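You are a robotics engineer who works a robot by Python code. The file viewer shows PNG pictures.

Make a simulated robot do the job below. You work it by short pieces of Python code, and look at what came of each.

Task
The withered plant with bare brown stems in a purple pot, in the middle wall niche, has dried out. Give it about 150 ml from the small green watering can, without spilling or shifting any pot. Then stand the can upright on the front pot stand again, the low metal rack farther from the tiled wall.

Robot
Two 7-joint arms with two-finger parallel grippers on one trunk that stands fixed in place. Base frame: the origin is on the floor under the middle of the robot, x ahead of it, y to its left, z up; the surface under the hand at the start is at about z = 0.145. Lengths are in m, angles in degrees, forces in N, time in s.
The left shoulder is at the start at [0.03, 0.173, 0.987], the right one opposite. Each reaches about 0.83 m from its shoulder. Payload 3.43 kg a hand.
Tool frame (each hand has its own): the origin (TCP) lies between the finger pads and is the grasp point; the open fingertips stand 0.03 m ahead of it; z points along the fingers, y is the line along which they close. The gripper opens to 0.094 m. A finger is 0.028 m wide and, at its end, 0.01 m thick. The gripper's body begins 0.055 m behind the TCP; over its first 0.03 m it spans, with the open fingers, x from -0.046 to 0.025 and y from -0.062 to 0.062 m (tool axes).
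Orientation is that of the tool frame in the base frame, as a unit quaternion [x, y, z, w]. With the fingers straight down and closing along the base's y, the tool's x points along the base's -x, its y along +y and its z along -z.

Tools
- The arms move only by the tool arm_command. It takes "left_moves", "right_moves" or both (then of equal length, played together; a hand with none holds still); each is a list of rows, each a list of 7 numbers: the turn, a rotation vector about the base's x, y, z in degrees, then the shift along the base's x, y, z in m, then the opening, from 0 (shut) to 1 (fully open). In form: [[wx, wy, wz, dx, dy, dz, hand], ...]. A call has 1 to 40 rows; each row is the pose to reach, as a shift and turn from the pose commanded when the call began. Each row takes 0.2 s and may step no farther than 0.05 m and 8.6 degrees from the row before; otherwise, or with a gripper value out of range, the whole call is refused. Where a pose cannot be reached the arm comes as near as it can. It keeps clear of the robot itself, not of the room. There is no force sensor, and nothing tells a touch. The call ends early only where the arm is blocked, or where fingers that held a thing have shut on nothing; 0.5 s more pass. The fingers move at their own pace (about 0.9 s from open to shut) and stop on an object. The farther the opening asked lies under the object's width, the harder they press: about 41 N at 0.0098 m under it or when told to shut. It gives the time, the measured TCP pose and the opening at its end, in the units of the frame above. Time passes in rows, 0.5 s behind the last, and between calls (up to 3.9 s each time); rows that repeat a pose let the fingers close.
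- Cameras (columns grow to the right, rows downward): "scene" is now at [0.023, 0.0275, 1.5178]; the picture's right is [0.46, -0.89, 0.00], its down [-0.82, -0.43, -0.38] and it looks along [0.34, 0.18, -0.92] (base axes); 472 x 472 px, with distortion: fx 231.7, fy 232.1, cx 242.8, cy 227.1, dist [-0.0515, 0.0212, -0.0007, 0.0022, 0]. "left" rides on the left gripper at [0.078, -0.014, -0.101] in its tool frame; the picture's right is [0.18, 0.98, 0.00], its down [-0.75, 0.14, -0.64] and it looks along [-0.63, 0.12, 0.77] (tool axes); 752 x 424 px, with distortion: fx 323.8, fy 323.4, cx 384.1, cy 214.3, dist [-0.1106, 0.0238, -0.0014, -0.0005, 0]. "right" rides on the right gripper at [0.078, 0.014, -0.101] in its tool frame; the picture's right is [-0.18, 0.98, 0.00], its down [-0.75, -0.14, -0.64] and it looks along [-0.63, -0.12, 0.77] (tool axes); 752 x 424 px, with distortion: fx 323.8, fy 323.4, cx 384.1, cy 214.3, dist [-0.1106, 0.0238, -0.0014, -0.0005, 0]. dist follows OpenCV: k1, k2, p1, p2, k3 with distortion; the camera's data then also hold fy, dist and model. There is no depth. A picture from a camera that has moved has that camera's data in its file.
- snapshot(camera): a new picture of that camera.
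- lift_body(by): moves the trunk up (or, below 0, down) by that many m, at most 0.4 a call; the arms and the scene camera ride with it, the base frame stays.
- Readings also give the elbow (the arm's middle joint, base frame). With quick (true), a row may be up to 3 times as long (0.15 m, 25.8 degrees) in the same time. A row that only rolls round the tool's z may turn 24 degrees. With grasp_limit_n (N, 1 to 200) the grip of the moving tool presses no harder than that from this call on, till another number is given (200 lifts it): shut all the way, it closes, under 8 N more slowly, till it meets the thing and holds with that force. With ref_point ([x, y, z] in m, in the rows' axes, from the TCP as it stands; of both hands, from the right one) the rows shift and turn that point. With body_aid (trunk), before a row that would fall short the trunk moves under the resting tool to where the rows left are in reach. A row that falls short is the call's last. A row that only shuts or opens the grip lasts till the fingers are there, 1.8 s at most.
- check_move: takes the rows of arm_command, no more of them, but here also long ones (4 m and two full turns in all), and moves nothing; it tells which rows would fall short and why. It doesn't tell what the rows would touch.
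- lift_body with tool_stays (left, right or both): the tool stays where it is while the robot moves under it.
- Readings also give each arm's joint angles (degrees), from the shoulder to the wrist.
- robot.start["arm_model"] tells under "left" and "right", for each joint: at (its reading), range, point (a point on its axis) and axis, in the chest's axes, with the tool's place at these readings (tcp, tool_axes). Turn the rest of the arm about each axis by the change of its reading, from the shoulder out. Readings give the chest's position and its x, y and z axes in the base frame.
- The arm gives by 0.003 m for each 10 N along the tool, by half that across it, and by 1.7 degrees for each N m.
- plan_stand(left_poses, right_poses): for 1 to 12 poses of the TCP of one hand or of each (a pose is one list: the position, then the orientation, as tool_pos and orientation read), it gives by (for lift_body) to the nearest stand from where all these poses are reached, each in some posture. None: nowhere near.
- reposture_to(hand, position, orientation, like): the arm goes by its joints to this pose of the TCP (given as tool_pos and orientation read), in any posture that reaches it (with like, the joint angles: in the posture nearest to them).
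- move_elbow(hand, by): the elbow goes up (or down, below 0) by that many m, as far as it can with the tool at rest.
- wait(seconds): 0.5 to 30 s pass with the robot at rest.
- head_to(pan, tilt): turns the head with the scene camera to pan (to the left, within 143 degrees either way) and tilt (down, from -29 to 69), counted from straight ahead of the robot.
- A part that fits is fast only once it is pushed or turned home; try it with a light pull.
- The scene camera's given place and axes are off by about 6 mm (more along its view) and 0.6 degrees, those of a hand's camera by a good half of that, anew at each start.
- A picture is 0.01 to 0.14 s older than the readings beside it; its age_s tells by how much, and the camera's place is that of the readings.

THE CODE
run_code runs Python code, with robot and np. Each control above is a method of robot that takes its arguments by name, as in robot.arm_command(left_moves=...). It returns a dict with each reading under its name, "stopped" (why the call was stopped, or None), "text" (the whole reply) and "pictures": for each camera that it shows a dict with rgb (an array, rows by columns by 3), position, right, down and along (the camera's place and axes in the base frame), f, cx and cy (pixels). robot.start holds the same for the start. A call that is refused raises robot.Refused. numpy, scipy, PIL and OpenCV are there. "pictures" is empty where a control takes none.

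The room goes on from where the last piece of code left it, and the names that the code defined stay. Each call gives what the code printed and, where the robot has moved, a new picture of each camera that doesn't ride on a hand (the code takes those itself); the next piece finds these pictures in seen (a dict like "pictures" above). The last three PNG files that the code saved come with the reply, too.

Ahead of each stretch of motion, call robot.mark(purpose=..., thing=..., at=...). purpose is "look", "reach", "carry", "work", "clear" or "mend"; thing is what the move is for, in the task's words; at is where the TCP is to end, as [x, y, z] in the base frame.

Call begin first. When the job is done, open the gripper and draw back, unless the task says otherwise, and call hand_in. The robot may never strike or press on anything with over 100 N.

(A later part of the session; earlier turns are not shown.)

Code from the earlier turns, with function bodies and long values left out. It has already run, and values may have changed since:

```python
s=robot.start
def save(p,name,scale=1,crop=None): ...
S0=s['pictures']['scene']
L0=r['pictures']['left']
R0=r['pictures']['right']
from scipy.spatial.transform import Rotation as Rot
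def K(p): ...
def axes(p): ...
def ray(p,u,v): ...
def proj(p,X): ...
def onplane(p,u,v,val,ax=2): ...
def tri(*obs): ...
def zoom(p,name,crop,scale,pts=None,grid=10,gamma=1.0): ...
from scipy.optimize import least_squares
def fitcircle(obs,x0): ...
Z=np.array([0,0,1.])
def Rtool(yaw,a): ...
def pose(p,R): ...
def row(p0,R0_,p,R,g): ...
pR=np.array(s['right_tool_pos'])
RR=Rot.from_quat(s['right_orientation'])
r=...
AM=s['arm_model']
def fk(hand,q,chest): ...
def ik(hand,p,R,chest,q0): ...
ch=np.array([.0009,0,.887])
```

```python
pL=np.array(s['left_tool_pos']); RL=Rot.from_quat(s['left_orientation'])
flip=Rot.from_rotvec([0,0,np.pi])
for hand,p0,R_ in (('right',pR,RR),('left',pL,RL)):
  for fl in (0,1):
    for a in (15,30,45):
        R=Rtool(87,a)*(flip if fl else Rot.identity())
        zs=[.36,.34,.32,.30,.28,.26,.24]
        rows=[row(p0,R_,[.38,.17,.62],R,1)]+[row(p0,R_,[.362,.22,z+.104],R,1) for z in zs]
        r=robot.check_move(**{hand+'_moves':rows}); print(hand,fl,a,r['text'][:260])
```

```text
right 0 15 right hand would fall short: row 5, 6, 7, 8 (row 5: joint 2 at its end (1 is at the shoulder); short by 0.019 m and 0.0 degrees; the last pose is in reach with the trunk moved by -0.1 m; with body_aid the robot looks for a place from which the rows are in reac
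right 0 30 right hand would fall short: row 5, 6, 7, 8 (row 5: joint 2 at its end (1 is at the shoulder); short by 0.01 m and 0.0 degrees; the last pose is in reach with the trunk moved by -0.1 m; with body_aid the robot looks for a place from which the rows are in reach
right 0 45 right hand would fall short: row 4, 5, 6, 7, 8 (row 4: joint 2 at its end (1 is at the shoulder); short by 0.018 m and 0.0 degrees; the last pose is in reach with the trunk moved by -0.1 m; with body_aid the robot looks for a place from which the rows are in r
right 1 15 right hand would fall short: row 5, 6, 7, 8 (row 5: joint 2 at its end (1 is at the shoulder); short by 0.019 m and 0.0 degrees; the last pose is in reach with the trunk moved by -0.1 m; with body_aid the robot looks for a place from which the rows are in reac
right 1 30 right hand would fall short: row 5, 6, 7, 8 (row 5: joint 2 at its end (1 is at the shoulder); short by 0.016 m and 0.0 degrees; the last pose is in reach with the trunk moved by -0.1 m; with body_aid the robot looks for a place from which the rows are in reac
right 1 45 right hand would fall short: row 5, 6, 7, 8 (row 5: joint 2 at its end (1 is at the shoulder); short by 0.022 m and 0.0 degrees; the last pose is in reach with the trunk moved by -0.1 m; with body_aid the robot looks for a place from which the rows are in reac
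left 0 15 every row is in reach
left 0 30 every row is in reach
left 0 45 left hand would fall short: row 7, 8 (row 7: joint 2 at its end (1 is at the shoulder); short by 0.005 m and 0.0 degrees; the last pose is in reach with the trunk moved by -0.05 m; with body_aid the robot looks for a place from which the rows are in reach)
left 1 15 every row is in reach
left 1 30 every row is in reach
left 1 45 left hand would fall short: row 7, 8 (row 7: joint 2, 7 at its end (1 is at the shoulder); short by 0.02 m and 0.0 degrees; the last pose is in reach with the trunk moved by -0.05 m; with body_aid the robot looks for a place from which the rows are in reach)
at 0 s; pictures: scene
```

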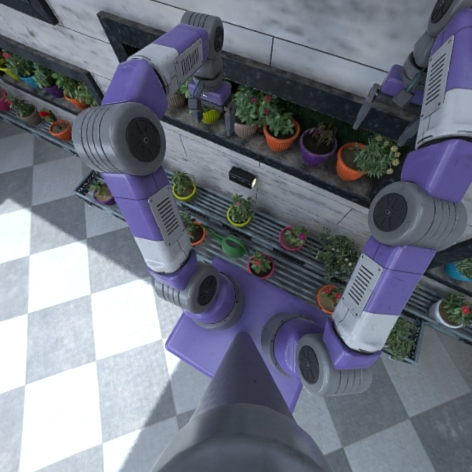

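```python
print('yellow pot flower',tri((S0,237.5,203.5),(L0,360,42)),'pink back flower',tri((S0,302,236),(L0,180,9.5)))
for a_,b_ in (((389.5,170.5),(303.5,174.5)),((395,162),(305,198)),((397,154),(313,215)),((394,148),(328,222.5)),((386,143),(351.5,225)),((378.5,137.5),(375.5,226))):
    print('daisy',tri((S0,*a_),(R0,*b_)))
print('red',tri((S0,267.5,98),(R0,690,177)),tri((S0,266,111),(R0,662,154.5)),tri((S0,254,99),(R0,726,158.5)))
for fl in (0,1):
  F=(flip if fl else Rot.identity())
  for a in (30,40):
    for yaw in (-30,-15,0,15):
      for up in (.1,.2):
        f=np.array([np.cos(np.radians(yaw)),np.sin(np.radians(yaw)),0]); tip=np.array([.715,.065,.84])
        P=[([.36,.25,.85],Rot.from_rotvec([20,0,0],degrees=True)*RL),([.37,.17,.55],Rtool(87,a)*F),([.37,.235,.434],Rtool(87,a)*F),([.37,.235,.65],Rtool(87,a)*F),
           (tip-.35*f+Z*(.06-up),Rtool(yaw,a)*F),(tip-.25*f+Z*(.04-up),Rtool(yaw,a)*F),(tip-.17*f+Z*(.19-up),Rtool(yaw,a-40)*F)]
        r=robot.check_move(left_moves=[row(pL,RL,p,R,1) for p,R in P]); print(fl,a,yaw,up,r['text'][:200])
```

```text
yellow pot flower (array([0.498 , 0.305 , 0.4938]), [0.0006, 0.0006]) pink back flower (array([ 0.5011, -0.0478,  0.4567]), [0.0021, 0.0021])
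daisy (array([ 0.631 , -0.1832,  0.9166]), [0.0016, 0.0016])
daisy (array([ 0.6501, -0.1838,  0.938 ]), [0.0017, 0.0017])
daisy (array([ 0.6619, -0.1748,  0.9577]), [0.0012, 0.0012])
daisy (array([ 0.6665, -0.1567,  0.9698]), [0.0008, 0.0008])
daisy (array([ 0.6767, -0.1314,  0.9678]), [0.0016, 0.0016])
daisy (array([ 0.6754, -0.1029,  0.9772]), [0.0017, 0.0017])
red (array([0.7104, 0.2868, 0.9378]), [0.0051, 0.0051]) (array([0.7092, 0.2861, 0.8837]), [0.005, 0.005]) (array([0.695 , 0.3322, 0.9294]), [0.0039, 0.0039])
0 30 -30 0.1 every row is in reach
0 30 -30 0.2 every row is in reach
0 30 -15 0.1 every row is in reach
0 30 -15 0.2 every row is in reach
0 30 0 0.1 every row is in reach
0 30 0 0.2 every row is in reach
0 30 15 0.1 left hand would fall short: row 7 (row 7: the arm would meet the other arm; short by 0.07 m and 22.0 degrees; another posture of the arm reaches the last pose; with body_aid the robot looks for a plac
0 30 15 0.2 every row is in reach
0 40 -30 0.1 every row is in reach
0 40 -30 0.2 every row is in reach
0 40 -15 0.1 left hand would fall short: row 5 (row 5: joint 4 at its end (1 is at the shoulder); short by 0.015 m and 23.0 degrees; another posture of the arm reaches the last pose; with body_aid the robot looks 
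0 40 -15 0.2 every row is in reach
0 40 0 0.1 left hand would fall short: row 5, 6 (row 5: joint 4 at its end (1 is at the shoulder); short by 0.045 m and 55.0 degrees; another posture of the arm reaches the last pose; with body_aid the robot loo
0 40 0 0.2 every row is in reach
0 40 15 0.1 left hand would fall short: row 7 (row 7: the arm would meet the other arm; short by 0.056 m and 19.0 degrees; the last pose is in reach with the trunk moved by 0.05 m; with body_aid the robot looks f
0 40 15 0.2 every row is in reach
1 30 -30 0.1 every row is in reach
1 30 -30 0.2 every row is in reach
1 30 -15 0.1 every row is in reach
1 30 -15 0.2 every row is in reach
1 30 0 0.1 every row is in reach
1 30 0 0.2 every row is in reach
1 30 15 0.1 left hand would fall short: row 7 (row 7: the arm would meet the other arm; short by 0.069 m and 16.0 degrees; another posture of the arm reaches the last pose; with body_aid the robot looks for a pla
1 30 15 0.2 left hand would fall short: row 5, 6, 7 (row 5: the arm would meet the other arm; short by 0.175 m and 48.0 degrees; another posture of the arm reaches the last pose; with body_aid the robot looks for
1 40 -30 0.1 every row is in reach
1 40 -30 0.2 every row is in reach
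1 40 -15 0.1 left hand would fall short: row 5, 6, 7 (row 5: the arm would meet the other arm; short by 0.12 m and 73.0 degrees; another posture of the arm reaches the last pose; with body_aid the robot looks for 
1 40 -15 0.2 every row is in reach
1 40 0 0.1 left hand would fall short: row 5, 6, 7 (row 5: the arm would meet the other arm; short by 0.179 m and 70.0 degrees; another posture of the arm reaches the last pose; with body_aid the robot looks for
1 40 0 0.2 left hand would fall short: row 5 (row 5: the arm would meet the other arm; short by 0.127 m and 64.0 degrees; another posture of the arm reaches the last pose; with body_aid the robot looks for a pla
1 40 15 0.1 left hand would fall short: row 5, 7 (row 5: the arm would meet the other arm; short by 0.209 m and 51.0 degrees; the last pose is in reach with the trunk moved by 0.05 m; with body_aid the robot look
1 40 15 0.2 left hand would fall short: row 5, 6, 7 (row 5: the arm would meet the other arm; short by 0.186 m and 51.0 degrees; another posture of the arm reaches the last pose; with body_aid the robot looks for
at 0 s; pictures: scene
```

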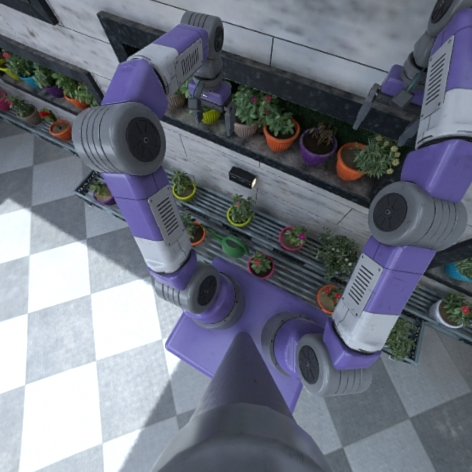

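```python
print(robot.plan_stand(left_poses=[pose([.37,.235,.30],Rtool(87,30))])['text'])
from scipy.interpolate import CubicSpline, PchipInterpolator
from scipy.spatial.transform import Slerp
cmd={'left':[pL.copy(),RL,1.0],'right':[pR.copy(),RR,1.0]}
def show(r):
    for k in r:
        if k not in('pictures','text','chest axes'): print(k,r[k])
def ease(n,ramp=.3):
    t=(np.arange(n)+.5)/n; v=np.minimum(1,np.minimum(t,1-t)/ramp); v=np.sin(v*np.pi/2); c=np.cumsum(v); return c/c[-1]
def path(hand,wps,vs=.04,ws=7.,n=None,ramp=.3):
    P=[cmd[hand][0]]+[np.array(w[0],float) for w in wps]; Rs=[cmd[hand][1]]+[w[1] for w in wps]; G=[cmd[hand][2]]+[w[2] for w in wps]
    d=[max(np.linalg.norm(P[i+1]-P[i])/vs,np.degrees((Rs[i+1]*Rs[i].inv()).magnitude())/ws,1e-3) for i in range(len(wps))]
    T=np.r_[0,np.cumsum(d)]
    if n is None: n=int(np.ceil(T[-1]/(1-.727*ramp)))
    sp=PchipInterpolator(T,np.array(P)); sl=Slerp(T,Rot.concatenate(Rs))
    return [(sp(t),sl(min(t,T[-1])),float(np.interp(t,T,G))) for t in ease(n,ramp)*T[-1]]
def rows_of(hand,ps): return [row(cmd[hand][0],cmd[hand][1],*q) for q in ps]
def go(left=None,right=None,check=True,**kw):
    a={}
    if left: a['left_moves']=rows_of('left',left)
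    if right: a['right_moves']=rows_of('right',right)
    if check:
        c=robot.check_move(**a)
        if 'every row is in reach' not in c['text']: raise RuntimeError(c['text'])
    r=robot.arm_command(**a,**kw)
    if left: cmd['left']=list(left[-1])
    if right: cmd['right']=list(right[-1])
    if r['stopped']: print('STOPPED',r['text'])
    return r
chest_z=s['chest position'][2]
def lift(by,**kw):
    global chest_z
    r=robot.lift_body(by=by,**kw); dz=r['chest position'][2]-chest_z; chest_z=r['chest position'][2]
    for h in cmd:
        if kw.get('tool_stays') not in (h,'both'): cmd[h][0]=cmd[h][0]+Z*dz
    return r
def snap(c): return robot.snapshot(camera=c)['pictures'][c]
robot.mark(purpose='reach',thing='small green watering can',at=[.37,.235,.335])
r=lift(-.08); show(r)
r=go(left=path('left',[([.41,.29,.68],Rtool(87,30),1.)])); show(r); print(list(r['pictures']))
L1=snap('left'); S1=snap('scene'); save(L1,'a.png',2)
```

```text
by: -0.1
stopped None
clock 1.5
left_tool_pos [0.441, 0.3402, 0.9654]
left_orientation [-0.001, 1.0, 0.0, 0.001]
left_grip_width 0.0939
left_joint angles [5.9, 14.9, -4.3, 81.4, -18.9, 80.6, -7.4]
left_elbow [0.145, 0.2914, 1.186]
right_tool_pos [0.5196, -0.0654, 1.0623]
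right_orientation [-0.001, 1.0, 0.0, 0.0]
right_grip_width 0.0939
right_joint angles [-25.8, 46.8, -4.0, 29.2, -16.7, 111.2, 17.7]
right_elbow [0.2639, -0.1359, 1.1269]
trunk travel left (down, up) [-0.024, 0.386]
chest position [-0.0003, -0.0001, 0.9065]
head pan, tilt [27.5, 67.6]
stopped None
clock 5.6
left_tool_pos [0.4098, 0.2907, 0.6803]
left_orientation [0.703, 0.663, 0.19, -0.177]
left_grip_width 0.0939
left_joint angles [-1.7, 40.4, -7.6, 118.7, -76.0, 46.6, -30.1]
left_elbow [0.265, 0.2442, 1.1145]
right_tool_pos [0.5222, -0.0643, 1.062]
right_orientation [-0.001, 1.0, 0.0, 0.0]
right_grip_width 0.0939
right_joint angles [-25.7, 46.7, -4.0, 29.5, -16.7, 111.0, 17.8]
right_elbow [0.2627, -0.1377, 1.1284]
left joints allow a turn about the tool's z of [140.0, -320.0]
trunk travel left (down, up) [-0.024, 0.386]
chest position [-0.0001, 0.0, 0.9064]
head pan, tilt [27.5, 67.6]
[]
at 6 s; pictures: scene, a.png
```

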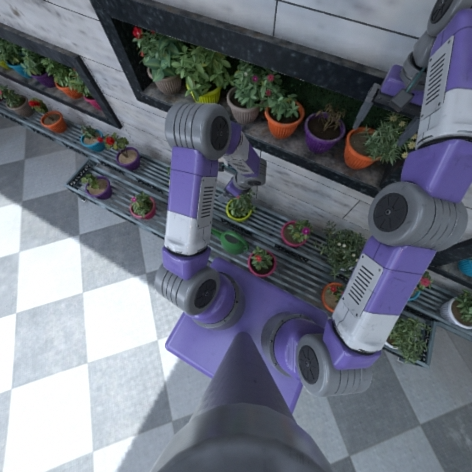

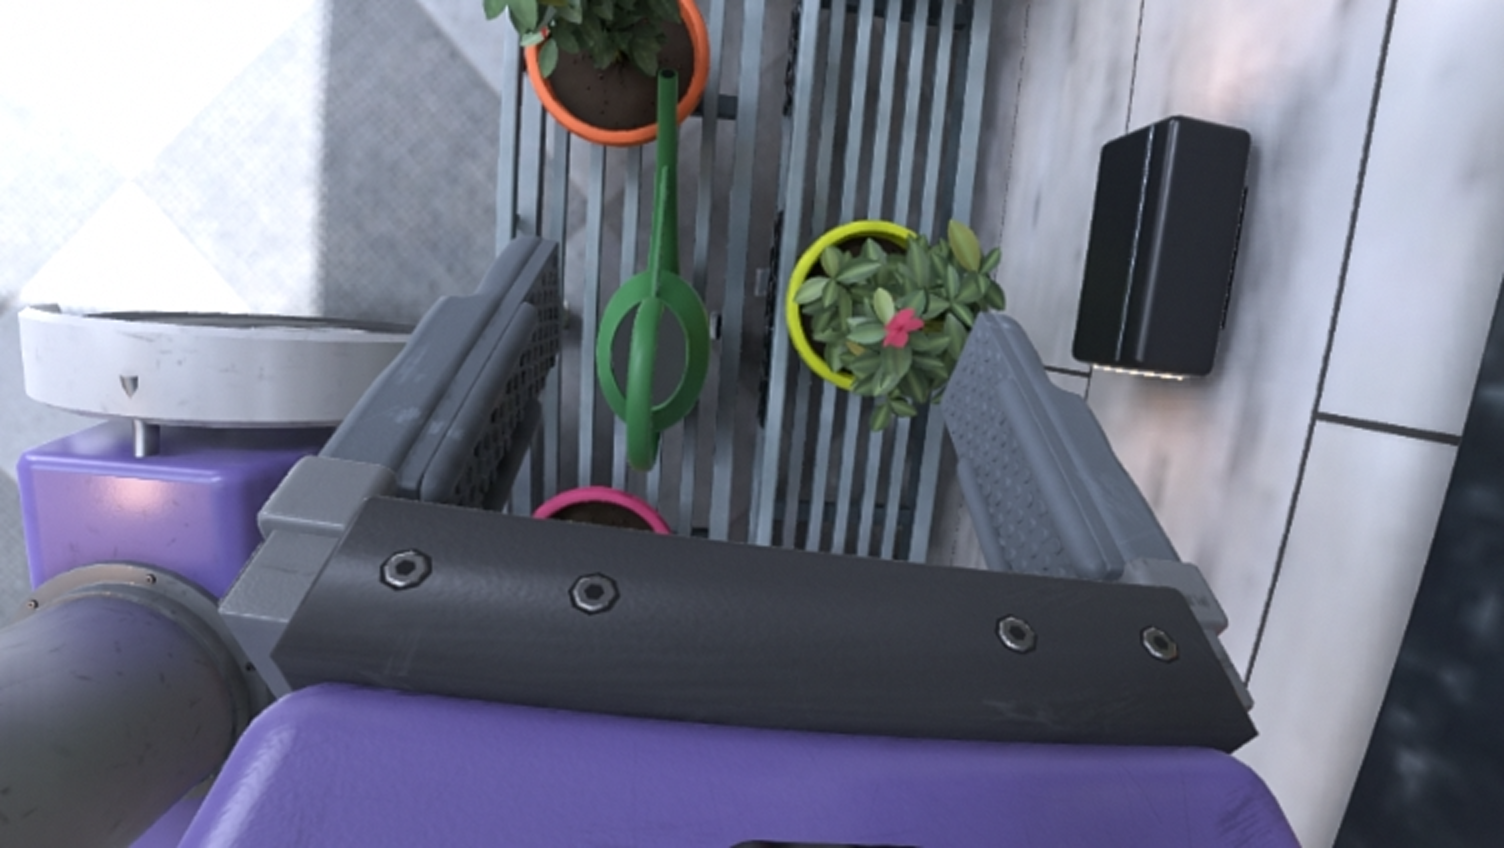

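```python
print({a:b for a,b in L1.items() if a!='rgb'}); print({a:b for a,b in S1.items() if a!='rgb'})
def avg(c,n=6):
    ps=[snap(c) for i in range(n)]; p=dict(ps[-1]); p['rgb']=np.mean([q['rgb'] for q in ps],0).round().astype(np.uint8); return p
S1=avg('scene',3)
zoom(L1,'a.png',(280,120,380,250),9,gamma=.7)
zoom(L1,'b.png',(280,15,380,145),9,gamma=.7)
zoom(S1,'c.png',(190,205,290,290),11,gamma=.7)
```

```text
{'position': array([0.3959, 0.3085, 0.8078]), 'right': array([0.9903, 0.1021, 0.0934]), 'down': array([ 0.0844, -0.9805,  0.1772]), 'along': array([ 0.1097, -0.1677, -0.9797]), 'f': 323.8, 'cx': 384.1, 'cy': 214.3, 'fy': 323.4, 'dist': array([-0.1106,  0.0238, -0.0014, -0.0005,  0.    ]), 'model': 'radial', 'age_s': 0.021}
{'position': array([0.023 , 0.0275, 1.438 ]), 'right': array([ 4.614e-01, -8.872e-01, -1.000e-04]), 'down': array([-0.8202, -0.4265, -0.3814]), 'along': array([ 0.3384,  0.176 , -0.9244]), 'f': 231.7, 'cx': 242.8, 'cy': 227.1, 'fy': 232.1, 'dist': array([-0.0515,  0.0212, -0.0007,  0.0022,  0.    ]), 'model': 'radial', 'age_s': 0.039}
at 6 s; pictures: a.png, b.png, c.png
```

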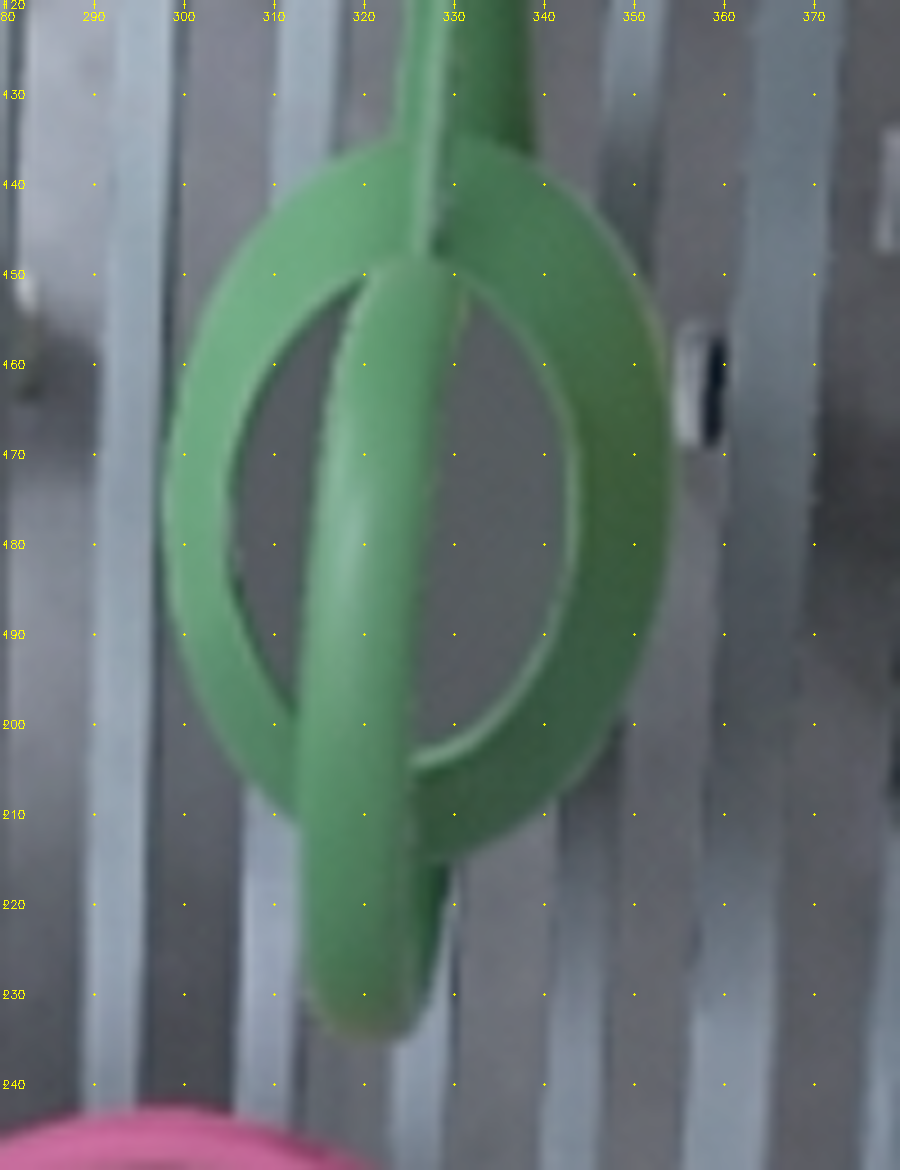

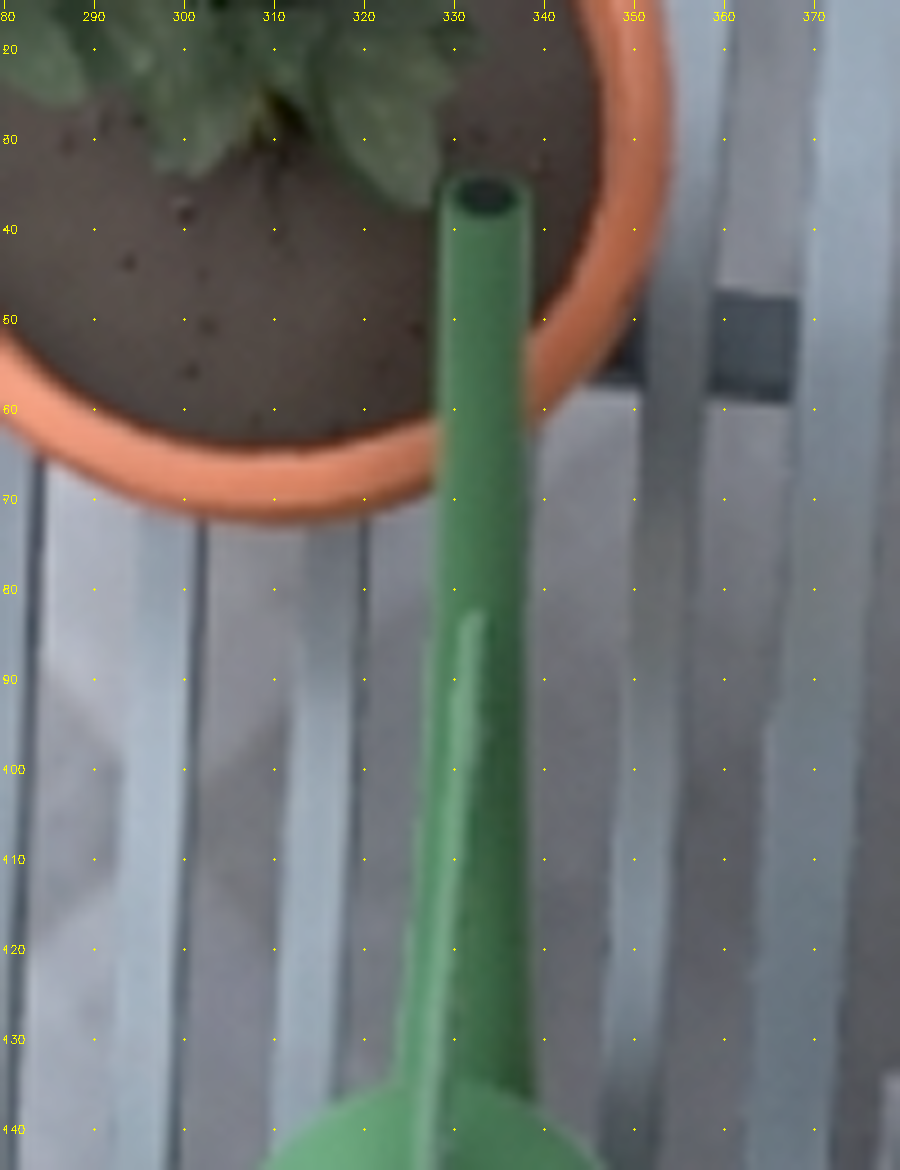

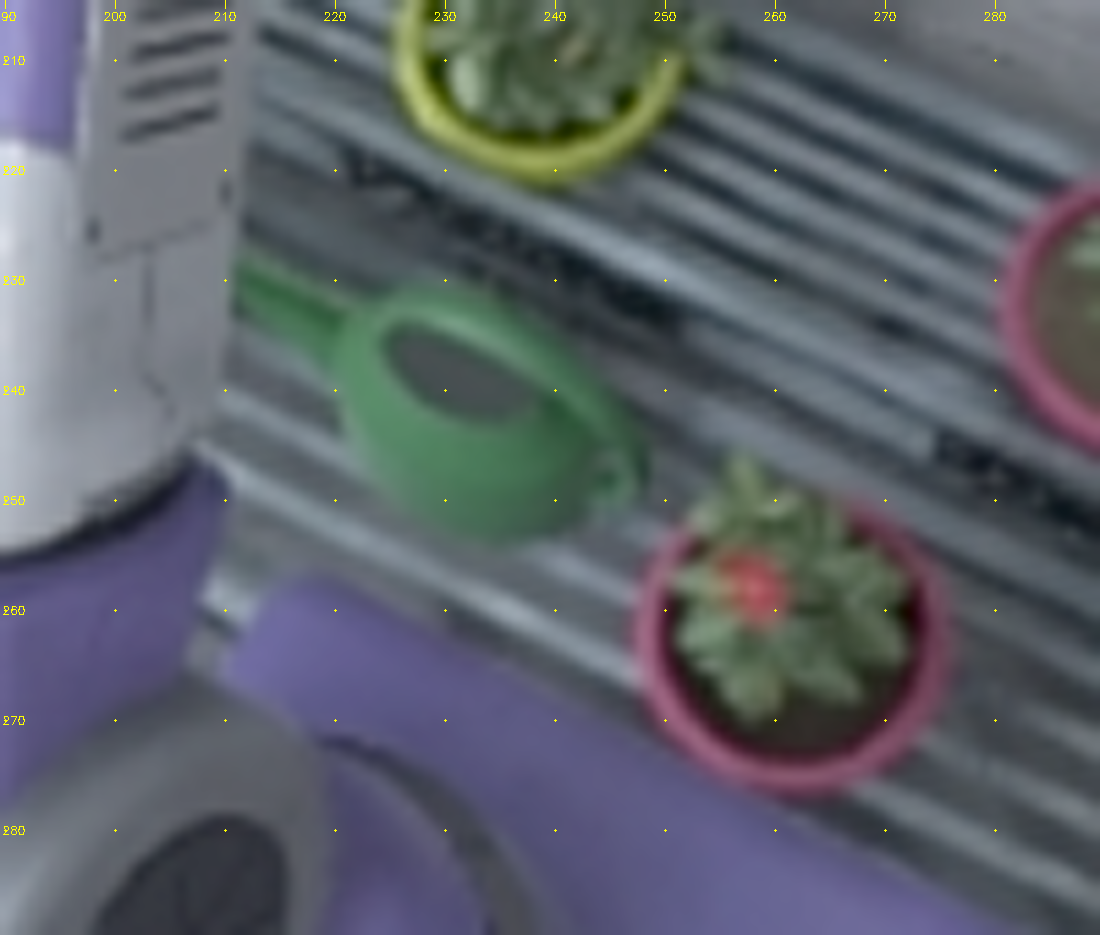

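```python
print('flower',tri((L1,451,163.5),(L0,360,42)),tri((L1,451,163.5),(S0,237.5,203.5)))
print('tip',tri((L1,333.7,36.3),(S0,200.5,223.3)))
print('hole c',tri((L1,324.3,176),(S1,231.7,237.5)))
print('handle front',tri((L1,325.5,149),(S1,224.5,233.5)))
print('handle back',tri((L1,321.5,234),(S1,247.5,248)))
hl=[(324,155),(322.5,163),(321,172),(320,181),(319.3,190),(319,200),(319,210),(319.3,220),(320,228)]
hs=np.array([(225,233),(228,232.7),(231,233.5),(235,235.5),(239,238.2),(242.5,241),(245.3,244),(247,247)])
hsd=np.array([np.interp(np.linspace(0,7,141),np.arange(8),hs[:,i]) for i in (0,1)]).T
for uv in hl:
    b=min((tri((L1,*uv),(S1,*q)) for q in hsd),key=lambda t:t[1][0]); print(uv,b)
for z in (.145,.2,.25,.3):
    print(z,[onplane(L1,*uv,z).round(4)[:2].tolist() for uv in [(298,176),(354.8,176),(328,134.3),(325,215.3)]],[onplane(L1,*uv,z).round(4)[:2].tolist() for uv in [(305,176),(343,176),(325,148),(324,203.5)]])
print('orange',fitcircle([(L1,[(280,60),(293,69.5),(309,72.5),(325,70),(340,61.5),(351,46),(354.5,29),(353,15)]),(S0,[(191,245),(197,244),(202,240.5),(205.3,234),(203.5,227),(196,221)])],[.32,.52,.25,.07]))
```

```text
flower (array([0.5012, 0.308 , 0.4688]), [0.0037, 0.0037]) (array([0.4989, 0.3092, 0.4841]), [0.0043, 0.0043])
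tip (array([0.3569, 0.4582, 0.3712]), [0.0006, 0.0006])
hole c (array([0.3568, 0.2707, 0.3053]), [0.0041, 0.0041])
handle front (array([0.356 , 0.3117, 0.317 ]), [0.0036, 0.0036])
handle back (array([0.3548, 0.1736, 0.2733]), [0.0012, 0.0012])
(324, 155) (array([0.3551, 0.3045, 0.3351]), [0.0017, 0.0017])
(322.5, 163) (array([0.3543, 0.2948, 0.3505]), [0.0, 0.0])
(321, 172) (array([0.3545, 0.2833, 0.3664]), [0.0002, 0.0002])
(320, 181) (array([0.3548, 0.2714, 0.3729]), [0.0, 0.0])
(319.3, 190) (array([0.355 , 0.2598, 0.3759]), [0.0001, 0.0001])
(319, 200) (array([0.3554, 0.2459, 0.3736]), [0.0002, 0.0002])
(319, 210) (array([0.3557, 0.2315, 0.3675]), [0.0001, 0.0001])
(319.3, 220) (array([0.356 , 0.2151, 0.3557]), [0.0, 0.0])
(320, 228) (array([0.3564, 0.2002, 0.3404]), [0.0001, 0.0001])
0.145 [[0.2887, 0.2581], [0.4024, 0.2687], [0.3421, 0.3462], [0.3484, 0.1825]] [[0.3026, 0.2594], [0.3786, 0.2665], [0.3383, 0.3188], [0.3446, 0.2068]]
0.2 [[0.2976, 0.2623], [0.4019, 0.272], [0.3465, 0.3431], [0.3523, 0.1929]] [[0.3104, 0.2634], [0.3801, 0.2699], [0.3431, 0.3179], [0.3489, 0.2153]]
0.25 [[0.3056, 0.2661], [0.4014, 0.275], [0.3506, 0.3402], [0.3559, 0.2024]] [[0.3174, 0.2672], [0.3814, 0.2731], [0.3474, 0.3171], [0.3527, 0.2229]]
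0.3 [[0.3137, 0.2699], [0.4009, 0.278], [0.3547, 0.3374], [0.3595, 0.2119]] [[0.3244, 0.2709], [0.3827, 0.2763], [0.3518, 0.3164], [0.3566, 0.2306]]
orange (array([0.3096, 0.4994, 0.2869, 0.0717]), array([-0.0033, -0.0004, -0.0002,  0.0002,  0.0007, -0.0002, -0.0016,
       -0.0022,  0.0007,  0.0012,  0.0012,  0.0017, -0.0015,  0.0038]))
at 6 s; pictures: none, as the robot has not moved
```

```python
robot.mark(purpose='reach',thing='small green watering can',at=[.355,.235,.36])
r=go(left=path('left',[([.357,.185,.46],Rtool(89.5,30),1.)])); show(r)
L2=avg('left',3); save(L2,'a.png',2); print({a:b for a,b in L2.items() if a!='rgb'})
```

```text
stopped None
clock 7.7
left_tool_pos [0.3586, 0.1835, 0.4612]
left_orientation [0.686, 0.679, 0.185, -0.182]
left_grip_width 0.0939
left_joint angles [-6.4, 81.3, -7.1, 105.3, -91.5, 42.9, 8.5]
left_elbow [0.3511, 0.146, 0.9311]
right_tool_pos [0.5222, -0.0643, 1.0621]
right_orientation [-0.001, 1.0, 0.0, 0.0]
right_grip_width 0.0939
right_joint angles [-25.7, 46.8, -4.0, 29.2, -16.7, 111.2, 17.7]
right_elbow [0.2661, -0.1366, 1.1269]
left joints allow a turn about the tool's z of [180.0, -160.0]
trunk travel left (down, up) [-0.024, 0.386]
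chest position [-0.0001, 0.0, 0.9061]
head pan, tilt [27.5, 67.6]
{'position': array([0.3443, 0.2   , 0.5882]), 'right': array([0.9844, 0.1487, 0.0939]), 'down': array([ 0.1303, -0.9753,  0.1785]), 'along': array([ 0.118 , -0.1635, -0.9795]), 'f': 323.8, 'cx': 384.1, 'cy': 214.3, 'fy': 323.4, 'dist': array([-0.1106,  0.0238, -0.0014, -0.0005,  0.    ]), 'model': 'radial', 'age_s': 0.031}
at 8 s; pictures: scene, a.png
```

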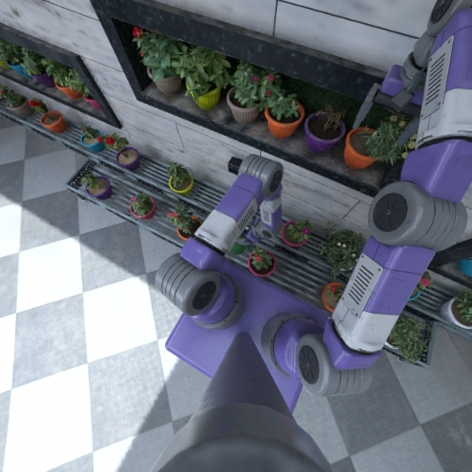

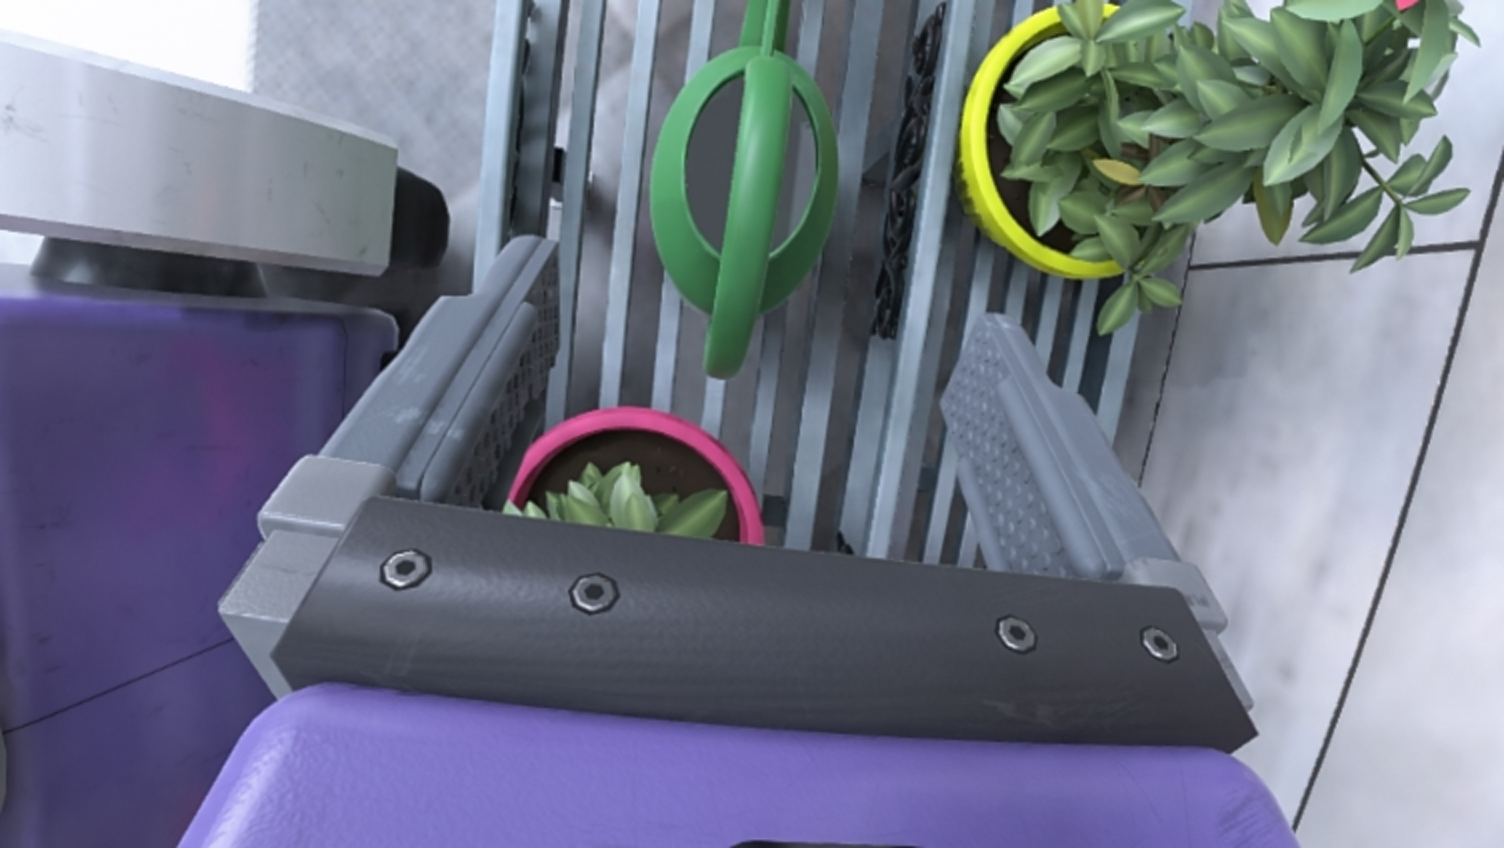

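```python
zoom(L2,'a.png',(315,0,435,110),10,gamma=.8)
zoom(L2,'b.png',(315,90,435,200),10,gamma=.8)
def green(p):
    a=p['rgb'].astype(float); return (a[...,1]-(a[...,0]+a[...,2])/2)/(a.sum(2)/3+10)
```

```text
at 8 s; pictures: a.png, b.png
```

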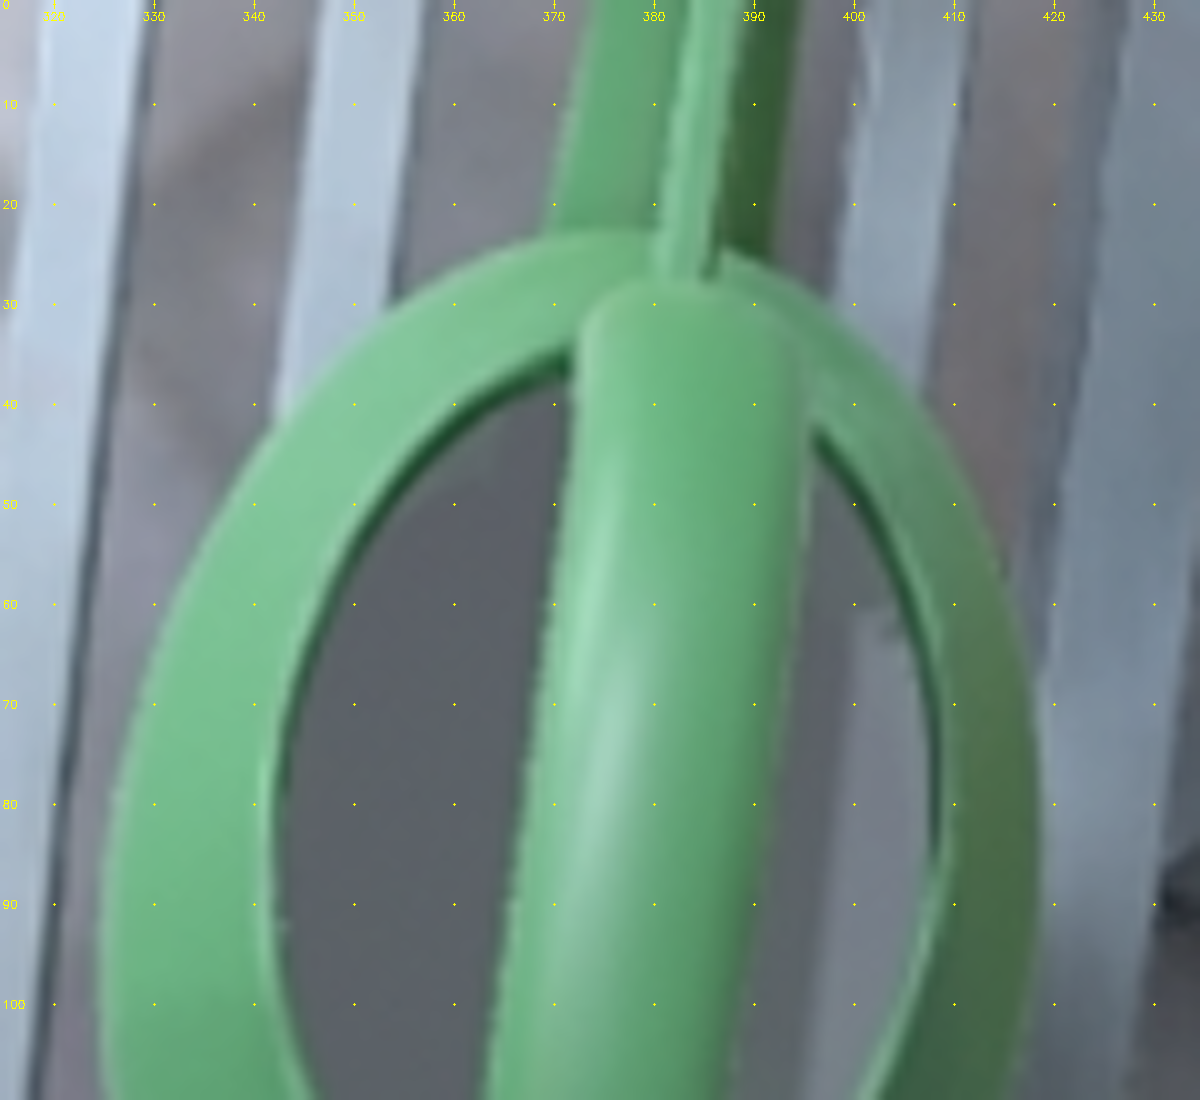

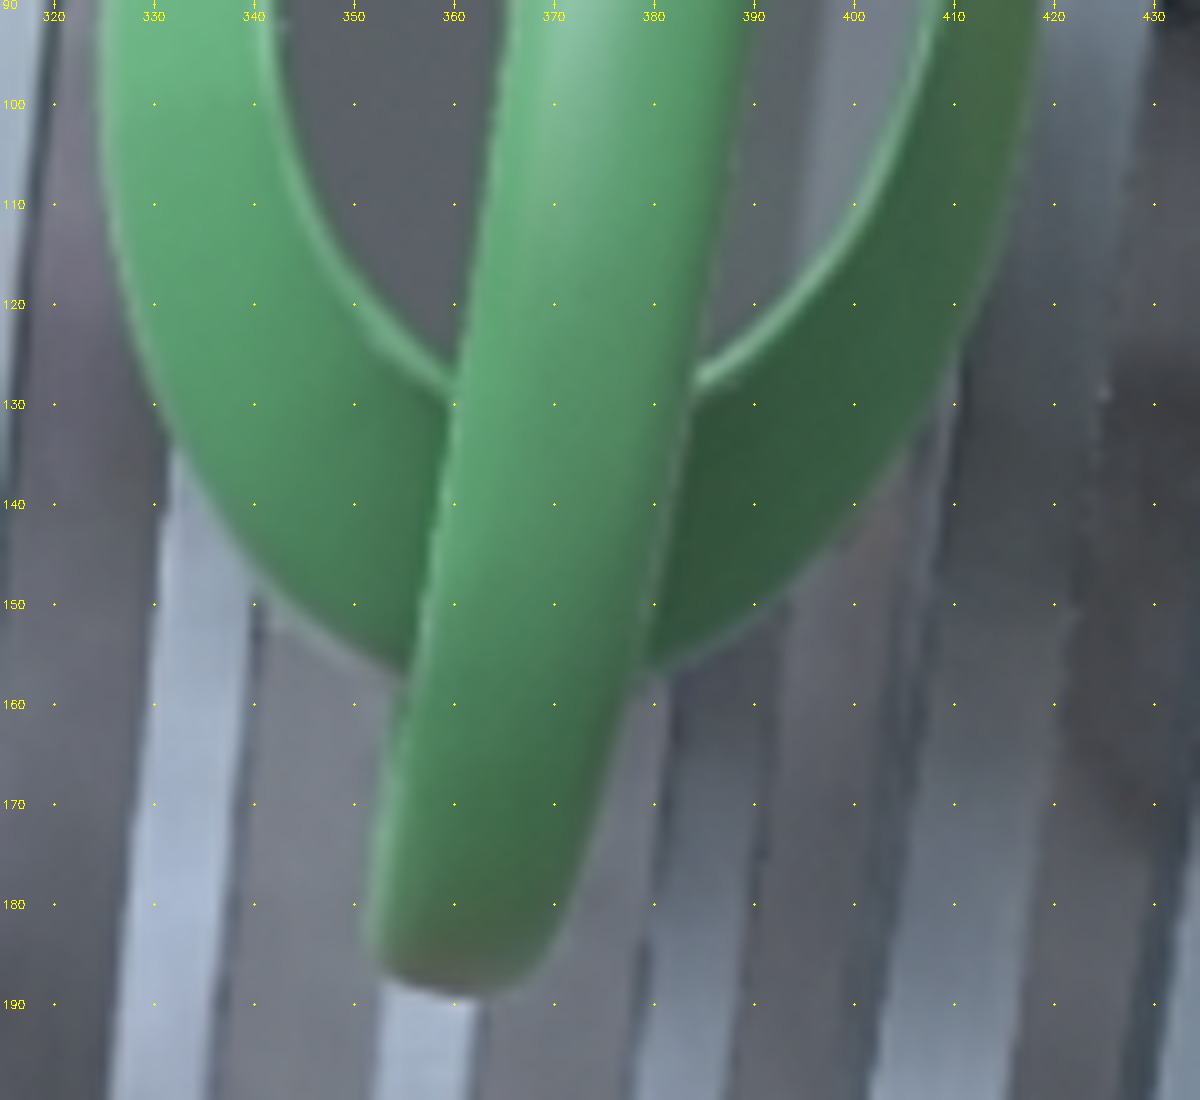

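```python
def fitell(obs,x0):
    def res(x):
        r=[]; c,s_=np.cos(np.radians(x[5])),np.sin(np.radians(x[5]))
        for p,pts in obs:
            for u,v in pts:
                X=onplane(p,u,v,x[2])-x[:3]; a=X[0]*c+X[1]*s_; b=-X[0]*s_+X[1]*c
                r.append((np.hypot(a/x[3],b/x[4])-1)*np.sqrt(x[3]*x[4]))
        return r
    o=least_squares(res,x0); return o.x.round(4),np.round(o.fun*1000,1)
h1=[(305,176),(306.3,164),(311,155.5),(317,150.7),(333,151.5),(339.5,159),(343.3,170),(343.5,182),(340,193.5),(333,202),(327,204.3),(311,198.5),(306.5,188)]
h2=[(370,34.3),(360,39.8),(350,51.5),(343.5,66),(341.2,82),(341.8,98),(346,112),(353,122),(359,127.2),(385,127.2),(394,120.5),(402,108),(407.5,92),(409.2,76),(407.7,60),(402.5,47.5),(397,41.7)]
print('hole',fitell([(L1,h1),(L2,h2)],[.355,.27,.31,.042,.028,89]))
b1=[(297.7,175),(300,159),(307,146),(318,136.5),(340,138.5),(349,148.5),(354,162),(354.8,176),(352,193),(345,206),(335,213.3),(311,209.5),(303,199),(299,187)]
b2=[(368,23),(354,29.5),(342,43),(332,60),(326,80),(324.5,98),(327,118),(333,135),(343,149.5),(354,157),(381,157),(392,150),(404,137),(412,120),(417.5,100),(419,84),(417,63),(410,45),(400,31.5),(392,26)]
print('body',fitell([(L1,b1),(L2,b2)],[.355,.27,.25,.07,.048,89]))
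c2=np.array([(383.8,36),(383,50),(381.8,60),(380.5,70),(379.1,80),(377.7,90),(376.2,100),(374.7,110),(373.2,120),(371.6,130),(370,140),(368.2,150),(366.3,160),(364.1,170),(361.7,180)])
c2d=np.array([np.interp(np.linspace(0,14,281),np.arange(15),c2[:,i]) for i in (0,1)]).T
G1=green(L1)
for v in (155,160,165,170,175,180,185,190,195,200):
    g=G1[v,308:336]; k=np.argmax(np.convolve(g,np.ones(9),'same')[8:20])+8; th=.5*(np.median(g[k-3:k+4])+0)
    i=k
    while g[i]>th and i>0:i-=1
    j=k
    while g[j]>th and j<27:j+=1
    a=i+(th-g[i])/(g[i+1]-g[i]); b=j-(th-g[j])/(g[j-1]-g[j]); uv=(308+(a+b)/2,v)
    print(np.round(uv,1),round(b-a,1),min((tri((L1,*uv),(L2,*q)) for q in c2d),key=lambda t:t[1][0]))
for uv in hl[-3:]: print(uv,min((tri((L1,*uv),(L2,*q)) for q in c2d),key=lambda t:t[1][0]))
print('back',tri((L1,321.5,235.3),(L2,360,189.3)),'front',tri((L1,326,147.5),(L2,383,27.5)))
print('yellow',fitcircle([(L1,[(394,148),(402,126),(420,113),(440,110.5),(398,172),(412,189)]),(L2,[(481,70),(488,35),(505,14),(530,3),(487,100),(503,124),(530,138),(550,139)])],[.53,.31,.3,.07]))
print('pink',fitcircle([(L1,[(268,255),(282,246.5),(300,243.3),(320,250),(333,263)]),(L2,[(254,250),(266,225),(288,208),(312,203),(340,210),(365,230),(380,262)])],[.32,.08,.28,.07]))
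```

```text
hole (array([3.53900e-01, 2.69700e-01, 2.83600e-01, 4.45000e-02, 3.11000e-02,
       9.15338e+01]), array([ 0.9,  2.9,  2.8,  2. ,  0.5, -0.5, -1.1, -1.3, -1.1, -0.7, -1. ,
        1.1,  0.4, -2.1, -2.2, -2.1, -1.6, -1.6, -0.7,  0. ,  0.1,  0.4,
        0.6,  1. ,  0.6,  0.6,  0.7,  1.2,  0.7, -0.5]))
body (array([3.53900e-01, 2.69200e-01, 2.39300e-01, 7.09000e-02, 4.90000e-02,
       9.05904e+01]), array([ 2. ,  2.9,  1.9,  1.4,  0.2, -0.1, -0.5, -1.6, -0.8, -0.6, -1.7,
       -0.8,  0.3,  0.9, -0.9, -1.1, -2.4, -1.9, -1.4, -1. , -0.8, -0.3,
        0.5,  0.7,  0.9,  0.8,  1.1,  0.2,  0.3,  0.5,  0.9,  0.3,  0.3,
       -0.2]))
[324.7 155. ] 12.5 (array([0.354 , 0.3051, 0.2997]), [0.002, 0.002])
[323.4 160. ] 12.2 (array([0.3537, 0.2979, 0.319 ]), [0.0014, 0.0014])
[322.4 165. ] 12.1 (array([0.3538, 0.2913, 0.3365]), [0.0006, 0.0006])
[321.5 170. ] 13.0 (array([0.3538, 0.2851, 0.3518]), [0.0, 0.0])
[321.1 175. ] 13.4 (array([0.3541, 0.2784, 0.3559]), [0.0, 0.0])
[320.3 180. ] 13.5 (array([0.3542, 0.272 , 0.3622]), [0.0, 0.0])
[319.9 185. ] 13.7 (array([0.3542, 0.2653, 0.3646]), [0.0, 0.0])
[319.5 190. ] 13.4 (array([0.3543, 0.2586, 0.3652]), [0.0, 0.0])
[318.9 195. ] 13.6 (array([0.3542, 0.2521, 0.3687]), [0.0, 0.0])
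[324.7 200. ] 1.3 (array([0.3573, 0.2361, 0.2988]), [0.0, 0.0])
(319, 210) (array([0.3547, 0.2295, 0.3568]), [0.0, 0.0])
(319.3, 220) (array([0.355 , 0.2128, 0.3443]), [0.0, 0.0])
(320, 228) (array([0.3551, 0.1964, 0.3244]), [0.0, 0.0])
back (array([0.3544, 0.1686, 0.2626]), [0.0014, 0.0014]) front (array([0.3533, 0.3171, 0.2858]), [0.0013, 0.0013])
yellow (array([0.5421, 0.3276, 0.2349, 0.0764]), array([ 0.0004,  0.0022,  0.0006, -0.0005, -0.0004, -0.0002, -0.0011,
       -0.0001, -0.0003, -0.001 , -0.0005,  0.0005,  0.0001,  0.0004]))
pink (array([0.3172, 0.0714, 0.234 , 0.072 ]), array([ 0.0038,  0.0013,  0.0008, -0.0009, -0.0014, -0.0024, -0.0015,
       -0.0001,  0.0002, -0.0011, -0.0012,  0.0027]))
at 8 s; pictures: none, as the robot has not moved
```

```python
def adj(p,w,t=(0,0,0)):
    q=dict(p); R=Rot.from_rotvec(w,degrees=True)
    for k in('right','down','along'): q[k]=R.apply(p[k])
    q['position']=np.array(p['position'])+np.array(t); return q
def ellres(p,pts,x):
    c,s_=np.cos(np.radians(x[5])),np.sin(np.radians(x[5])); r=[]
    for u,v in pts:
        X=onplane(p,u,v,x[2])-x[:3]; a=X[0]*c+X[1]*s_; b=-X[0]*s_+X[1]*c
        r.append((np.hypot(a/x[3],b/x[4])-1)*np.sqrt(x[3]*x[4]))
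    return r
y1=[(394,148),(402,126),(420,113),(440,110.5),(398,172),(412,189)]; y2=[(481,70),(488,35),(505,14),(530,3),(487,100),(503,124),(530,138),(550,139)]
for pw in (.3,.05):
  def res(x):
    A=adj(L1,x[12:15])
    return np.r_[np.array(ellres(A,h1,x[:6])+ellres(L2,h2,x[:6])+ellres(A,b1,x[6:12])+ellres(L2,b2,x[6:12]))*1000/.5,x[12:15]/[pw,.3,.3]]
  o=least_squares(res,[.355,.27,.28,.044,.031,90,.355,.27,.24,.07,.049,90,0,0,0]); print(np.array2string(o.x,precision=4,suppress_small=True),np.std(o.fun)*.5)
  L1a=adj(L1,o.x[12:15])
  for uv in [(324.7,155),(323.4,160),(322.4,165),(321.5,170),(321,175),(320.3,180),(319.9,185),(319.5,190),(319.1,195),(319,200),(319,210),(319.3,220),(320,228)]:
    print(uv,min((tri((L1a,*uv),(L2,*q)) for q in c2d),key=lambda t:t[1][0]))
  print('back',tri((L1a,321.5,235.3),(L2,360,189.3)),'front',tri((L1a,326,147.5),(L2,383,27.5)))
# handle width in both pictures
G2=green(L2)
def width(G,v,u0,half=20):
    g=G[v,u0-half:u0+half+1]; k=half; th=.5*(np.median(g[k-3:k+4])+min(g[0],g[-1])); i=k;j=k
    while g[i]>th and i>0:i-=1
    while g[j]>th and j<2*half:j+=1
    a=i+(th-g[i])/(g[i+1]-g[i]); b=j-(th-g[j])/(g[j-1]-g[j]); return u0-half+a,u0-half+b
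for u,v in c2[1:8]:
    a,b=width(G2,int(v),int(u),15); A=onplane(L2,a,v,.35);B=onplane(L2,b,v,.35); print('L2',round(A[1],3),round(B[0]-A[0],4))
for u,v in [(322,165),(321,170),(321,175),(320,180),(320,185),(319,190)]:
    a,b=width(G1,int(v),int(u),10); A=onplane(L1,a,v,.35);B=onplane(L1,b,v,.35); print('L1',round(A[1],3),round(B[0]-A[0],4))
```

```text
[ 0.355   0.2701  0.2775  0.0453  0.0315 90.9291  0.3551  0.2698  0.232
  0.0722  0.0498 90.2768 -0.0659 -0.3376 -0.5844] 0.4955600385244438
(324.7, 155) (array([0.3554, 0.3054, 0.2974]), [0.0005, 0.0005])
(323.4, 160) (array([0.3551, 0.2982, 0.317 ]), [0.0, 0.0])
(322.4, 165) (array([0.355 , 0.2911, 0.3278]), [0.0, 0.0])
(321.5, 170) (array([0.3549, 0.2842, 0.3372]), [0.0, 0.0])
(321, 175) (array([0.3551, 0.2774, 0.3419]), [0.0, 0.0])
(320.3, 180) (array([0.355 , 0.2707, 0.3474]), [0.0, 0.0])
(319.9, 185) (array([0.355 , 0.2637, 0.3485]), [0.0, 0.0])
(319.5, 190) (array([0.355 , 0.2568, 0.3504]), [0.0, 0.0])
(319.1, 195) (array([0.355 , 0.2499, 0.3517]), [0.0, 0.0])
(319, 200) (array([0.3551, 0.2425, 0.3497]), [0.0, 0.0])
(319, 210) (array([0.3553, 0.2269, 0.3424]), [0.0, 0.0])
(319.3, 220) (array([0.3555, 0.2096, 0.3294]), [0.0, 0.0])
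(320, 228) (array([0.3554, 0.1923, 0.3072]), [0.0, 0.0])
back (array([0.3552, 0.1676, 0.2576]), [0.0007, 0.0007]) front (array([0.3548, 0.3174, 0.2836]), [0.0002, 0.0002])
[ 0.3551  0.2703  0.2764  0.0455  0.0316 90.9345  0.3552  0.27    0.2308
  0.0724  0.0499 90.2955 -0.0261 -0.3458 -0.5399] 0.49799573144586384
(324.7, 155) (array([0.3554, 0.3057, 0.2966]), [0.0005, 0.0005])
(323.4, 160) (array([0.3551, 0.2985, 0.3162]), [0.0, 0.0])
(322.4, 165) (array([0.355 , 0.2914, 0.327 ]), [0.0, 0.0])
(321.5, 170) (array([0.355 , 0.2845, 0.3364]), [0.0, 0.0])
(321, 175) (array([0.3551, 0.2776, 0.3411]), [0.0, 0.0])
(320.3, 180) (array([0.3551, 0.2709, 0.3466]), [0.0, 0.0])
(319.9, 185) (array([0.3551, 0.2639, 0.3477]), [0.0, 0.0])
(319.5, 190) (array([0.3551, 0.257 , 0.3496]), [0.0, 0.0])
(319.1, 195) (array([0.3551, 0.2501, 0.3508]), [0.0, 0.0])
(319, 200) (array([0.3551, 0.2427, 0.3487]), [0.0, 0.0])
(319, 210) (array([0.3554, 0.2271, 0.3414]), [0.0, 0.0])
(319.3, 220) (array([0.3555, 0.2096, 0.3282]), [0.0, 0.0])
(320, 228) (array([0.3555, 0.1922, 0.3056]), [0.0, 0.0])
back (array([0.3553, 0.1674, 0.2554]), [0.0007, 0.0007]) front (array([0.3549, 0.3178, 0.2827]), [0.0002, 0.0002])
L2 0.275 0.0165
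L2 0.268 0.0176
L2 0.261 0.018
L2 0.254 0.0182
L2 0.247 0.018
L2 0.24 0.0177
L2 0.233 0.0177
L1 0.291 0.0166
L1 0.284 0.0184
L1 0.277 0.0195
L1 0.27 0.02
L1 0.263 0.0196
L1 0.256 0.0191
at 8 s; pictures: none, as the robot has not moved
```

```python
rd2=r
def tool(r,h='left'): return np.array(r[h+'_tool_pos']),Rot.from_quat(r[h+'_orientation'])
p,R=tool(rd2)
pts=[p+R.apply([x,y,z]) for x in(.014,-.014) for y in(-.047,.047) for z in (.03,.02,.01,0,-.01,-.02,-.03,-.04)]
zoom(L2,'a.png',(170,90,610,310),3,pts=proj(L2,pts),grid=20,gamma=.8)
for uv in [(279.3,121.5),(490.5,157)]:
    o,d=ray(L2,*uv); o=R.inv().apply(o-p); d=R.inv().apply(d); print(o+d*(.03-o[2])/d[2])
```

```text
[ 0.01266826 -0.0484108   0.03      ]
[0.01288683 0.04860792 0.03      ]
at 8 s; pictures: a.png
```

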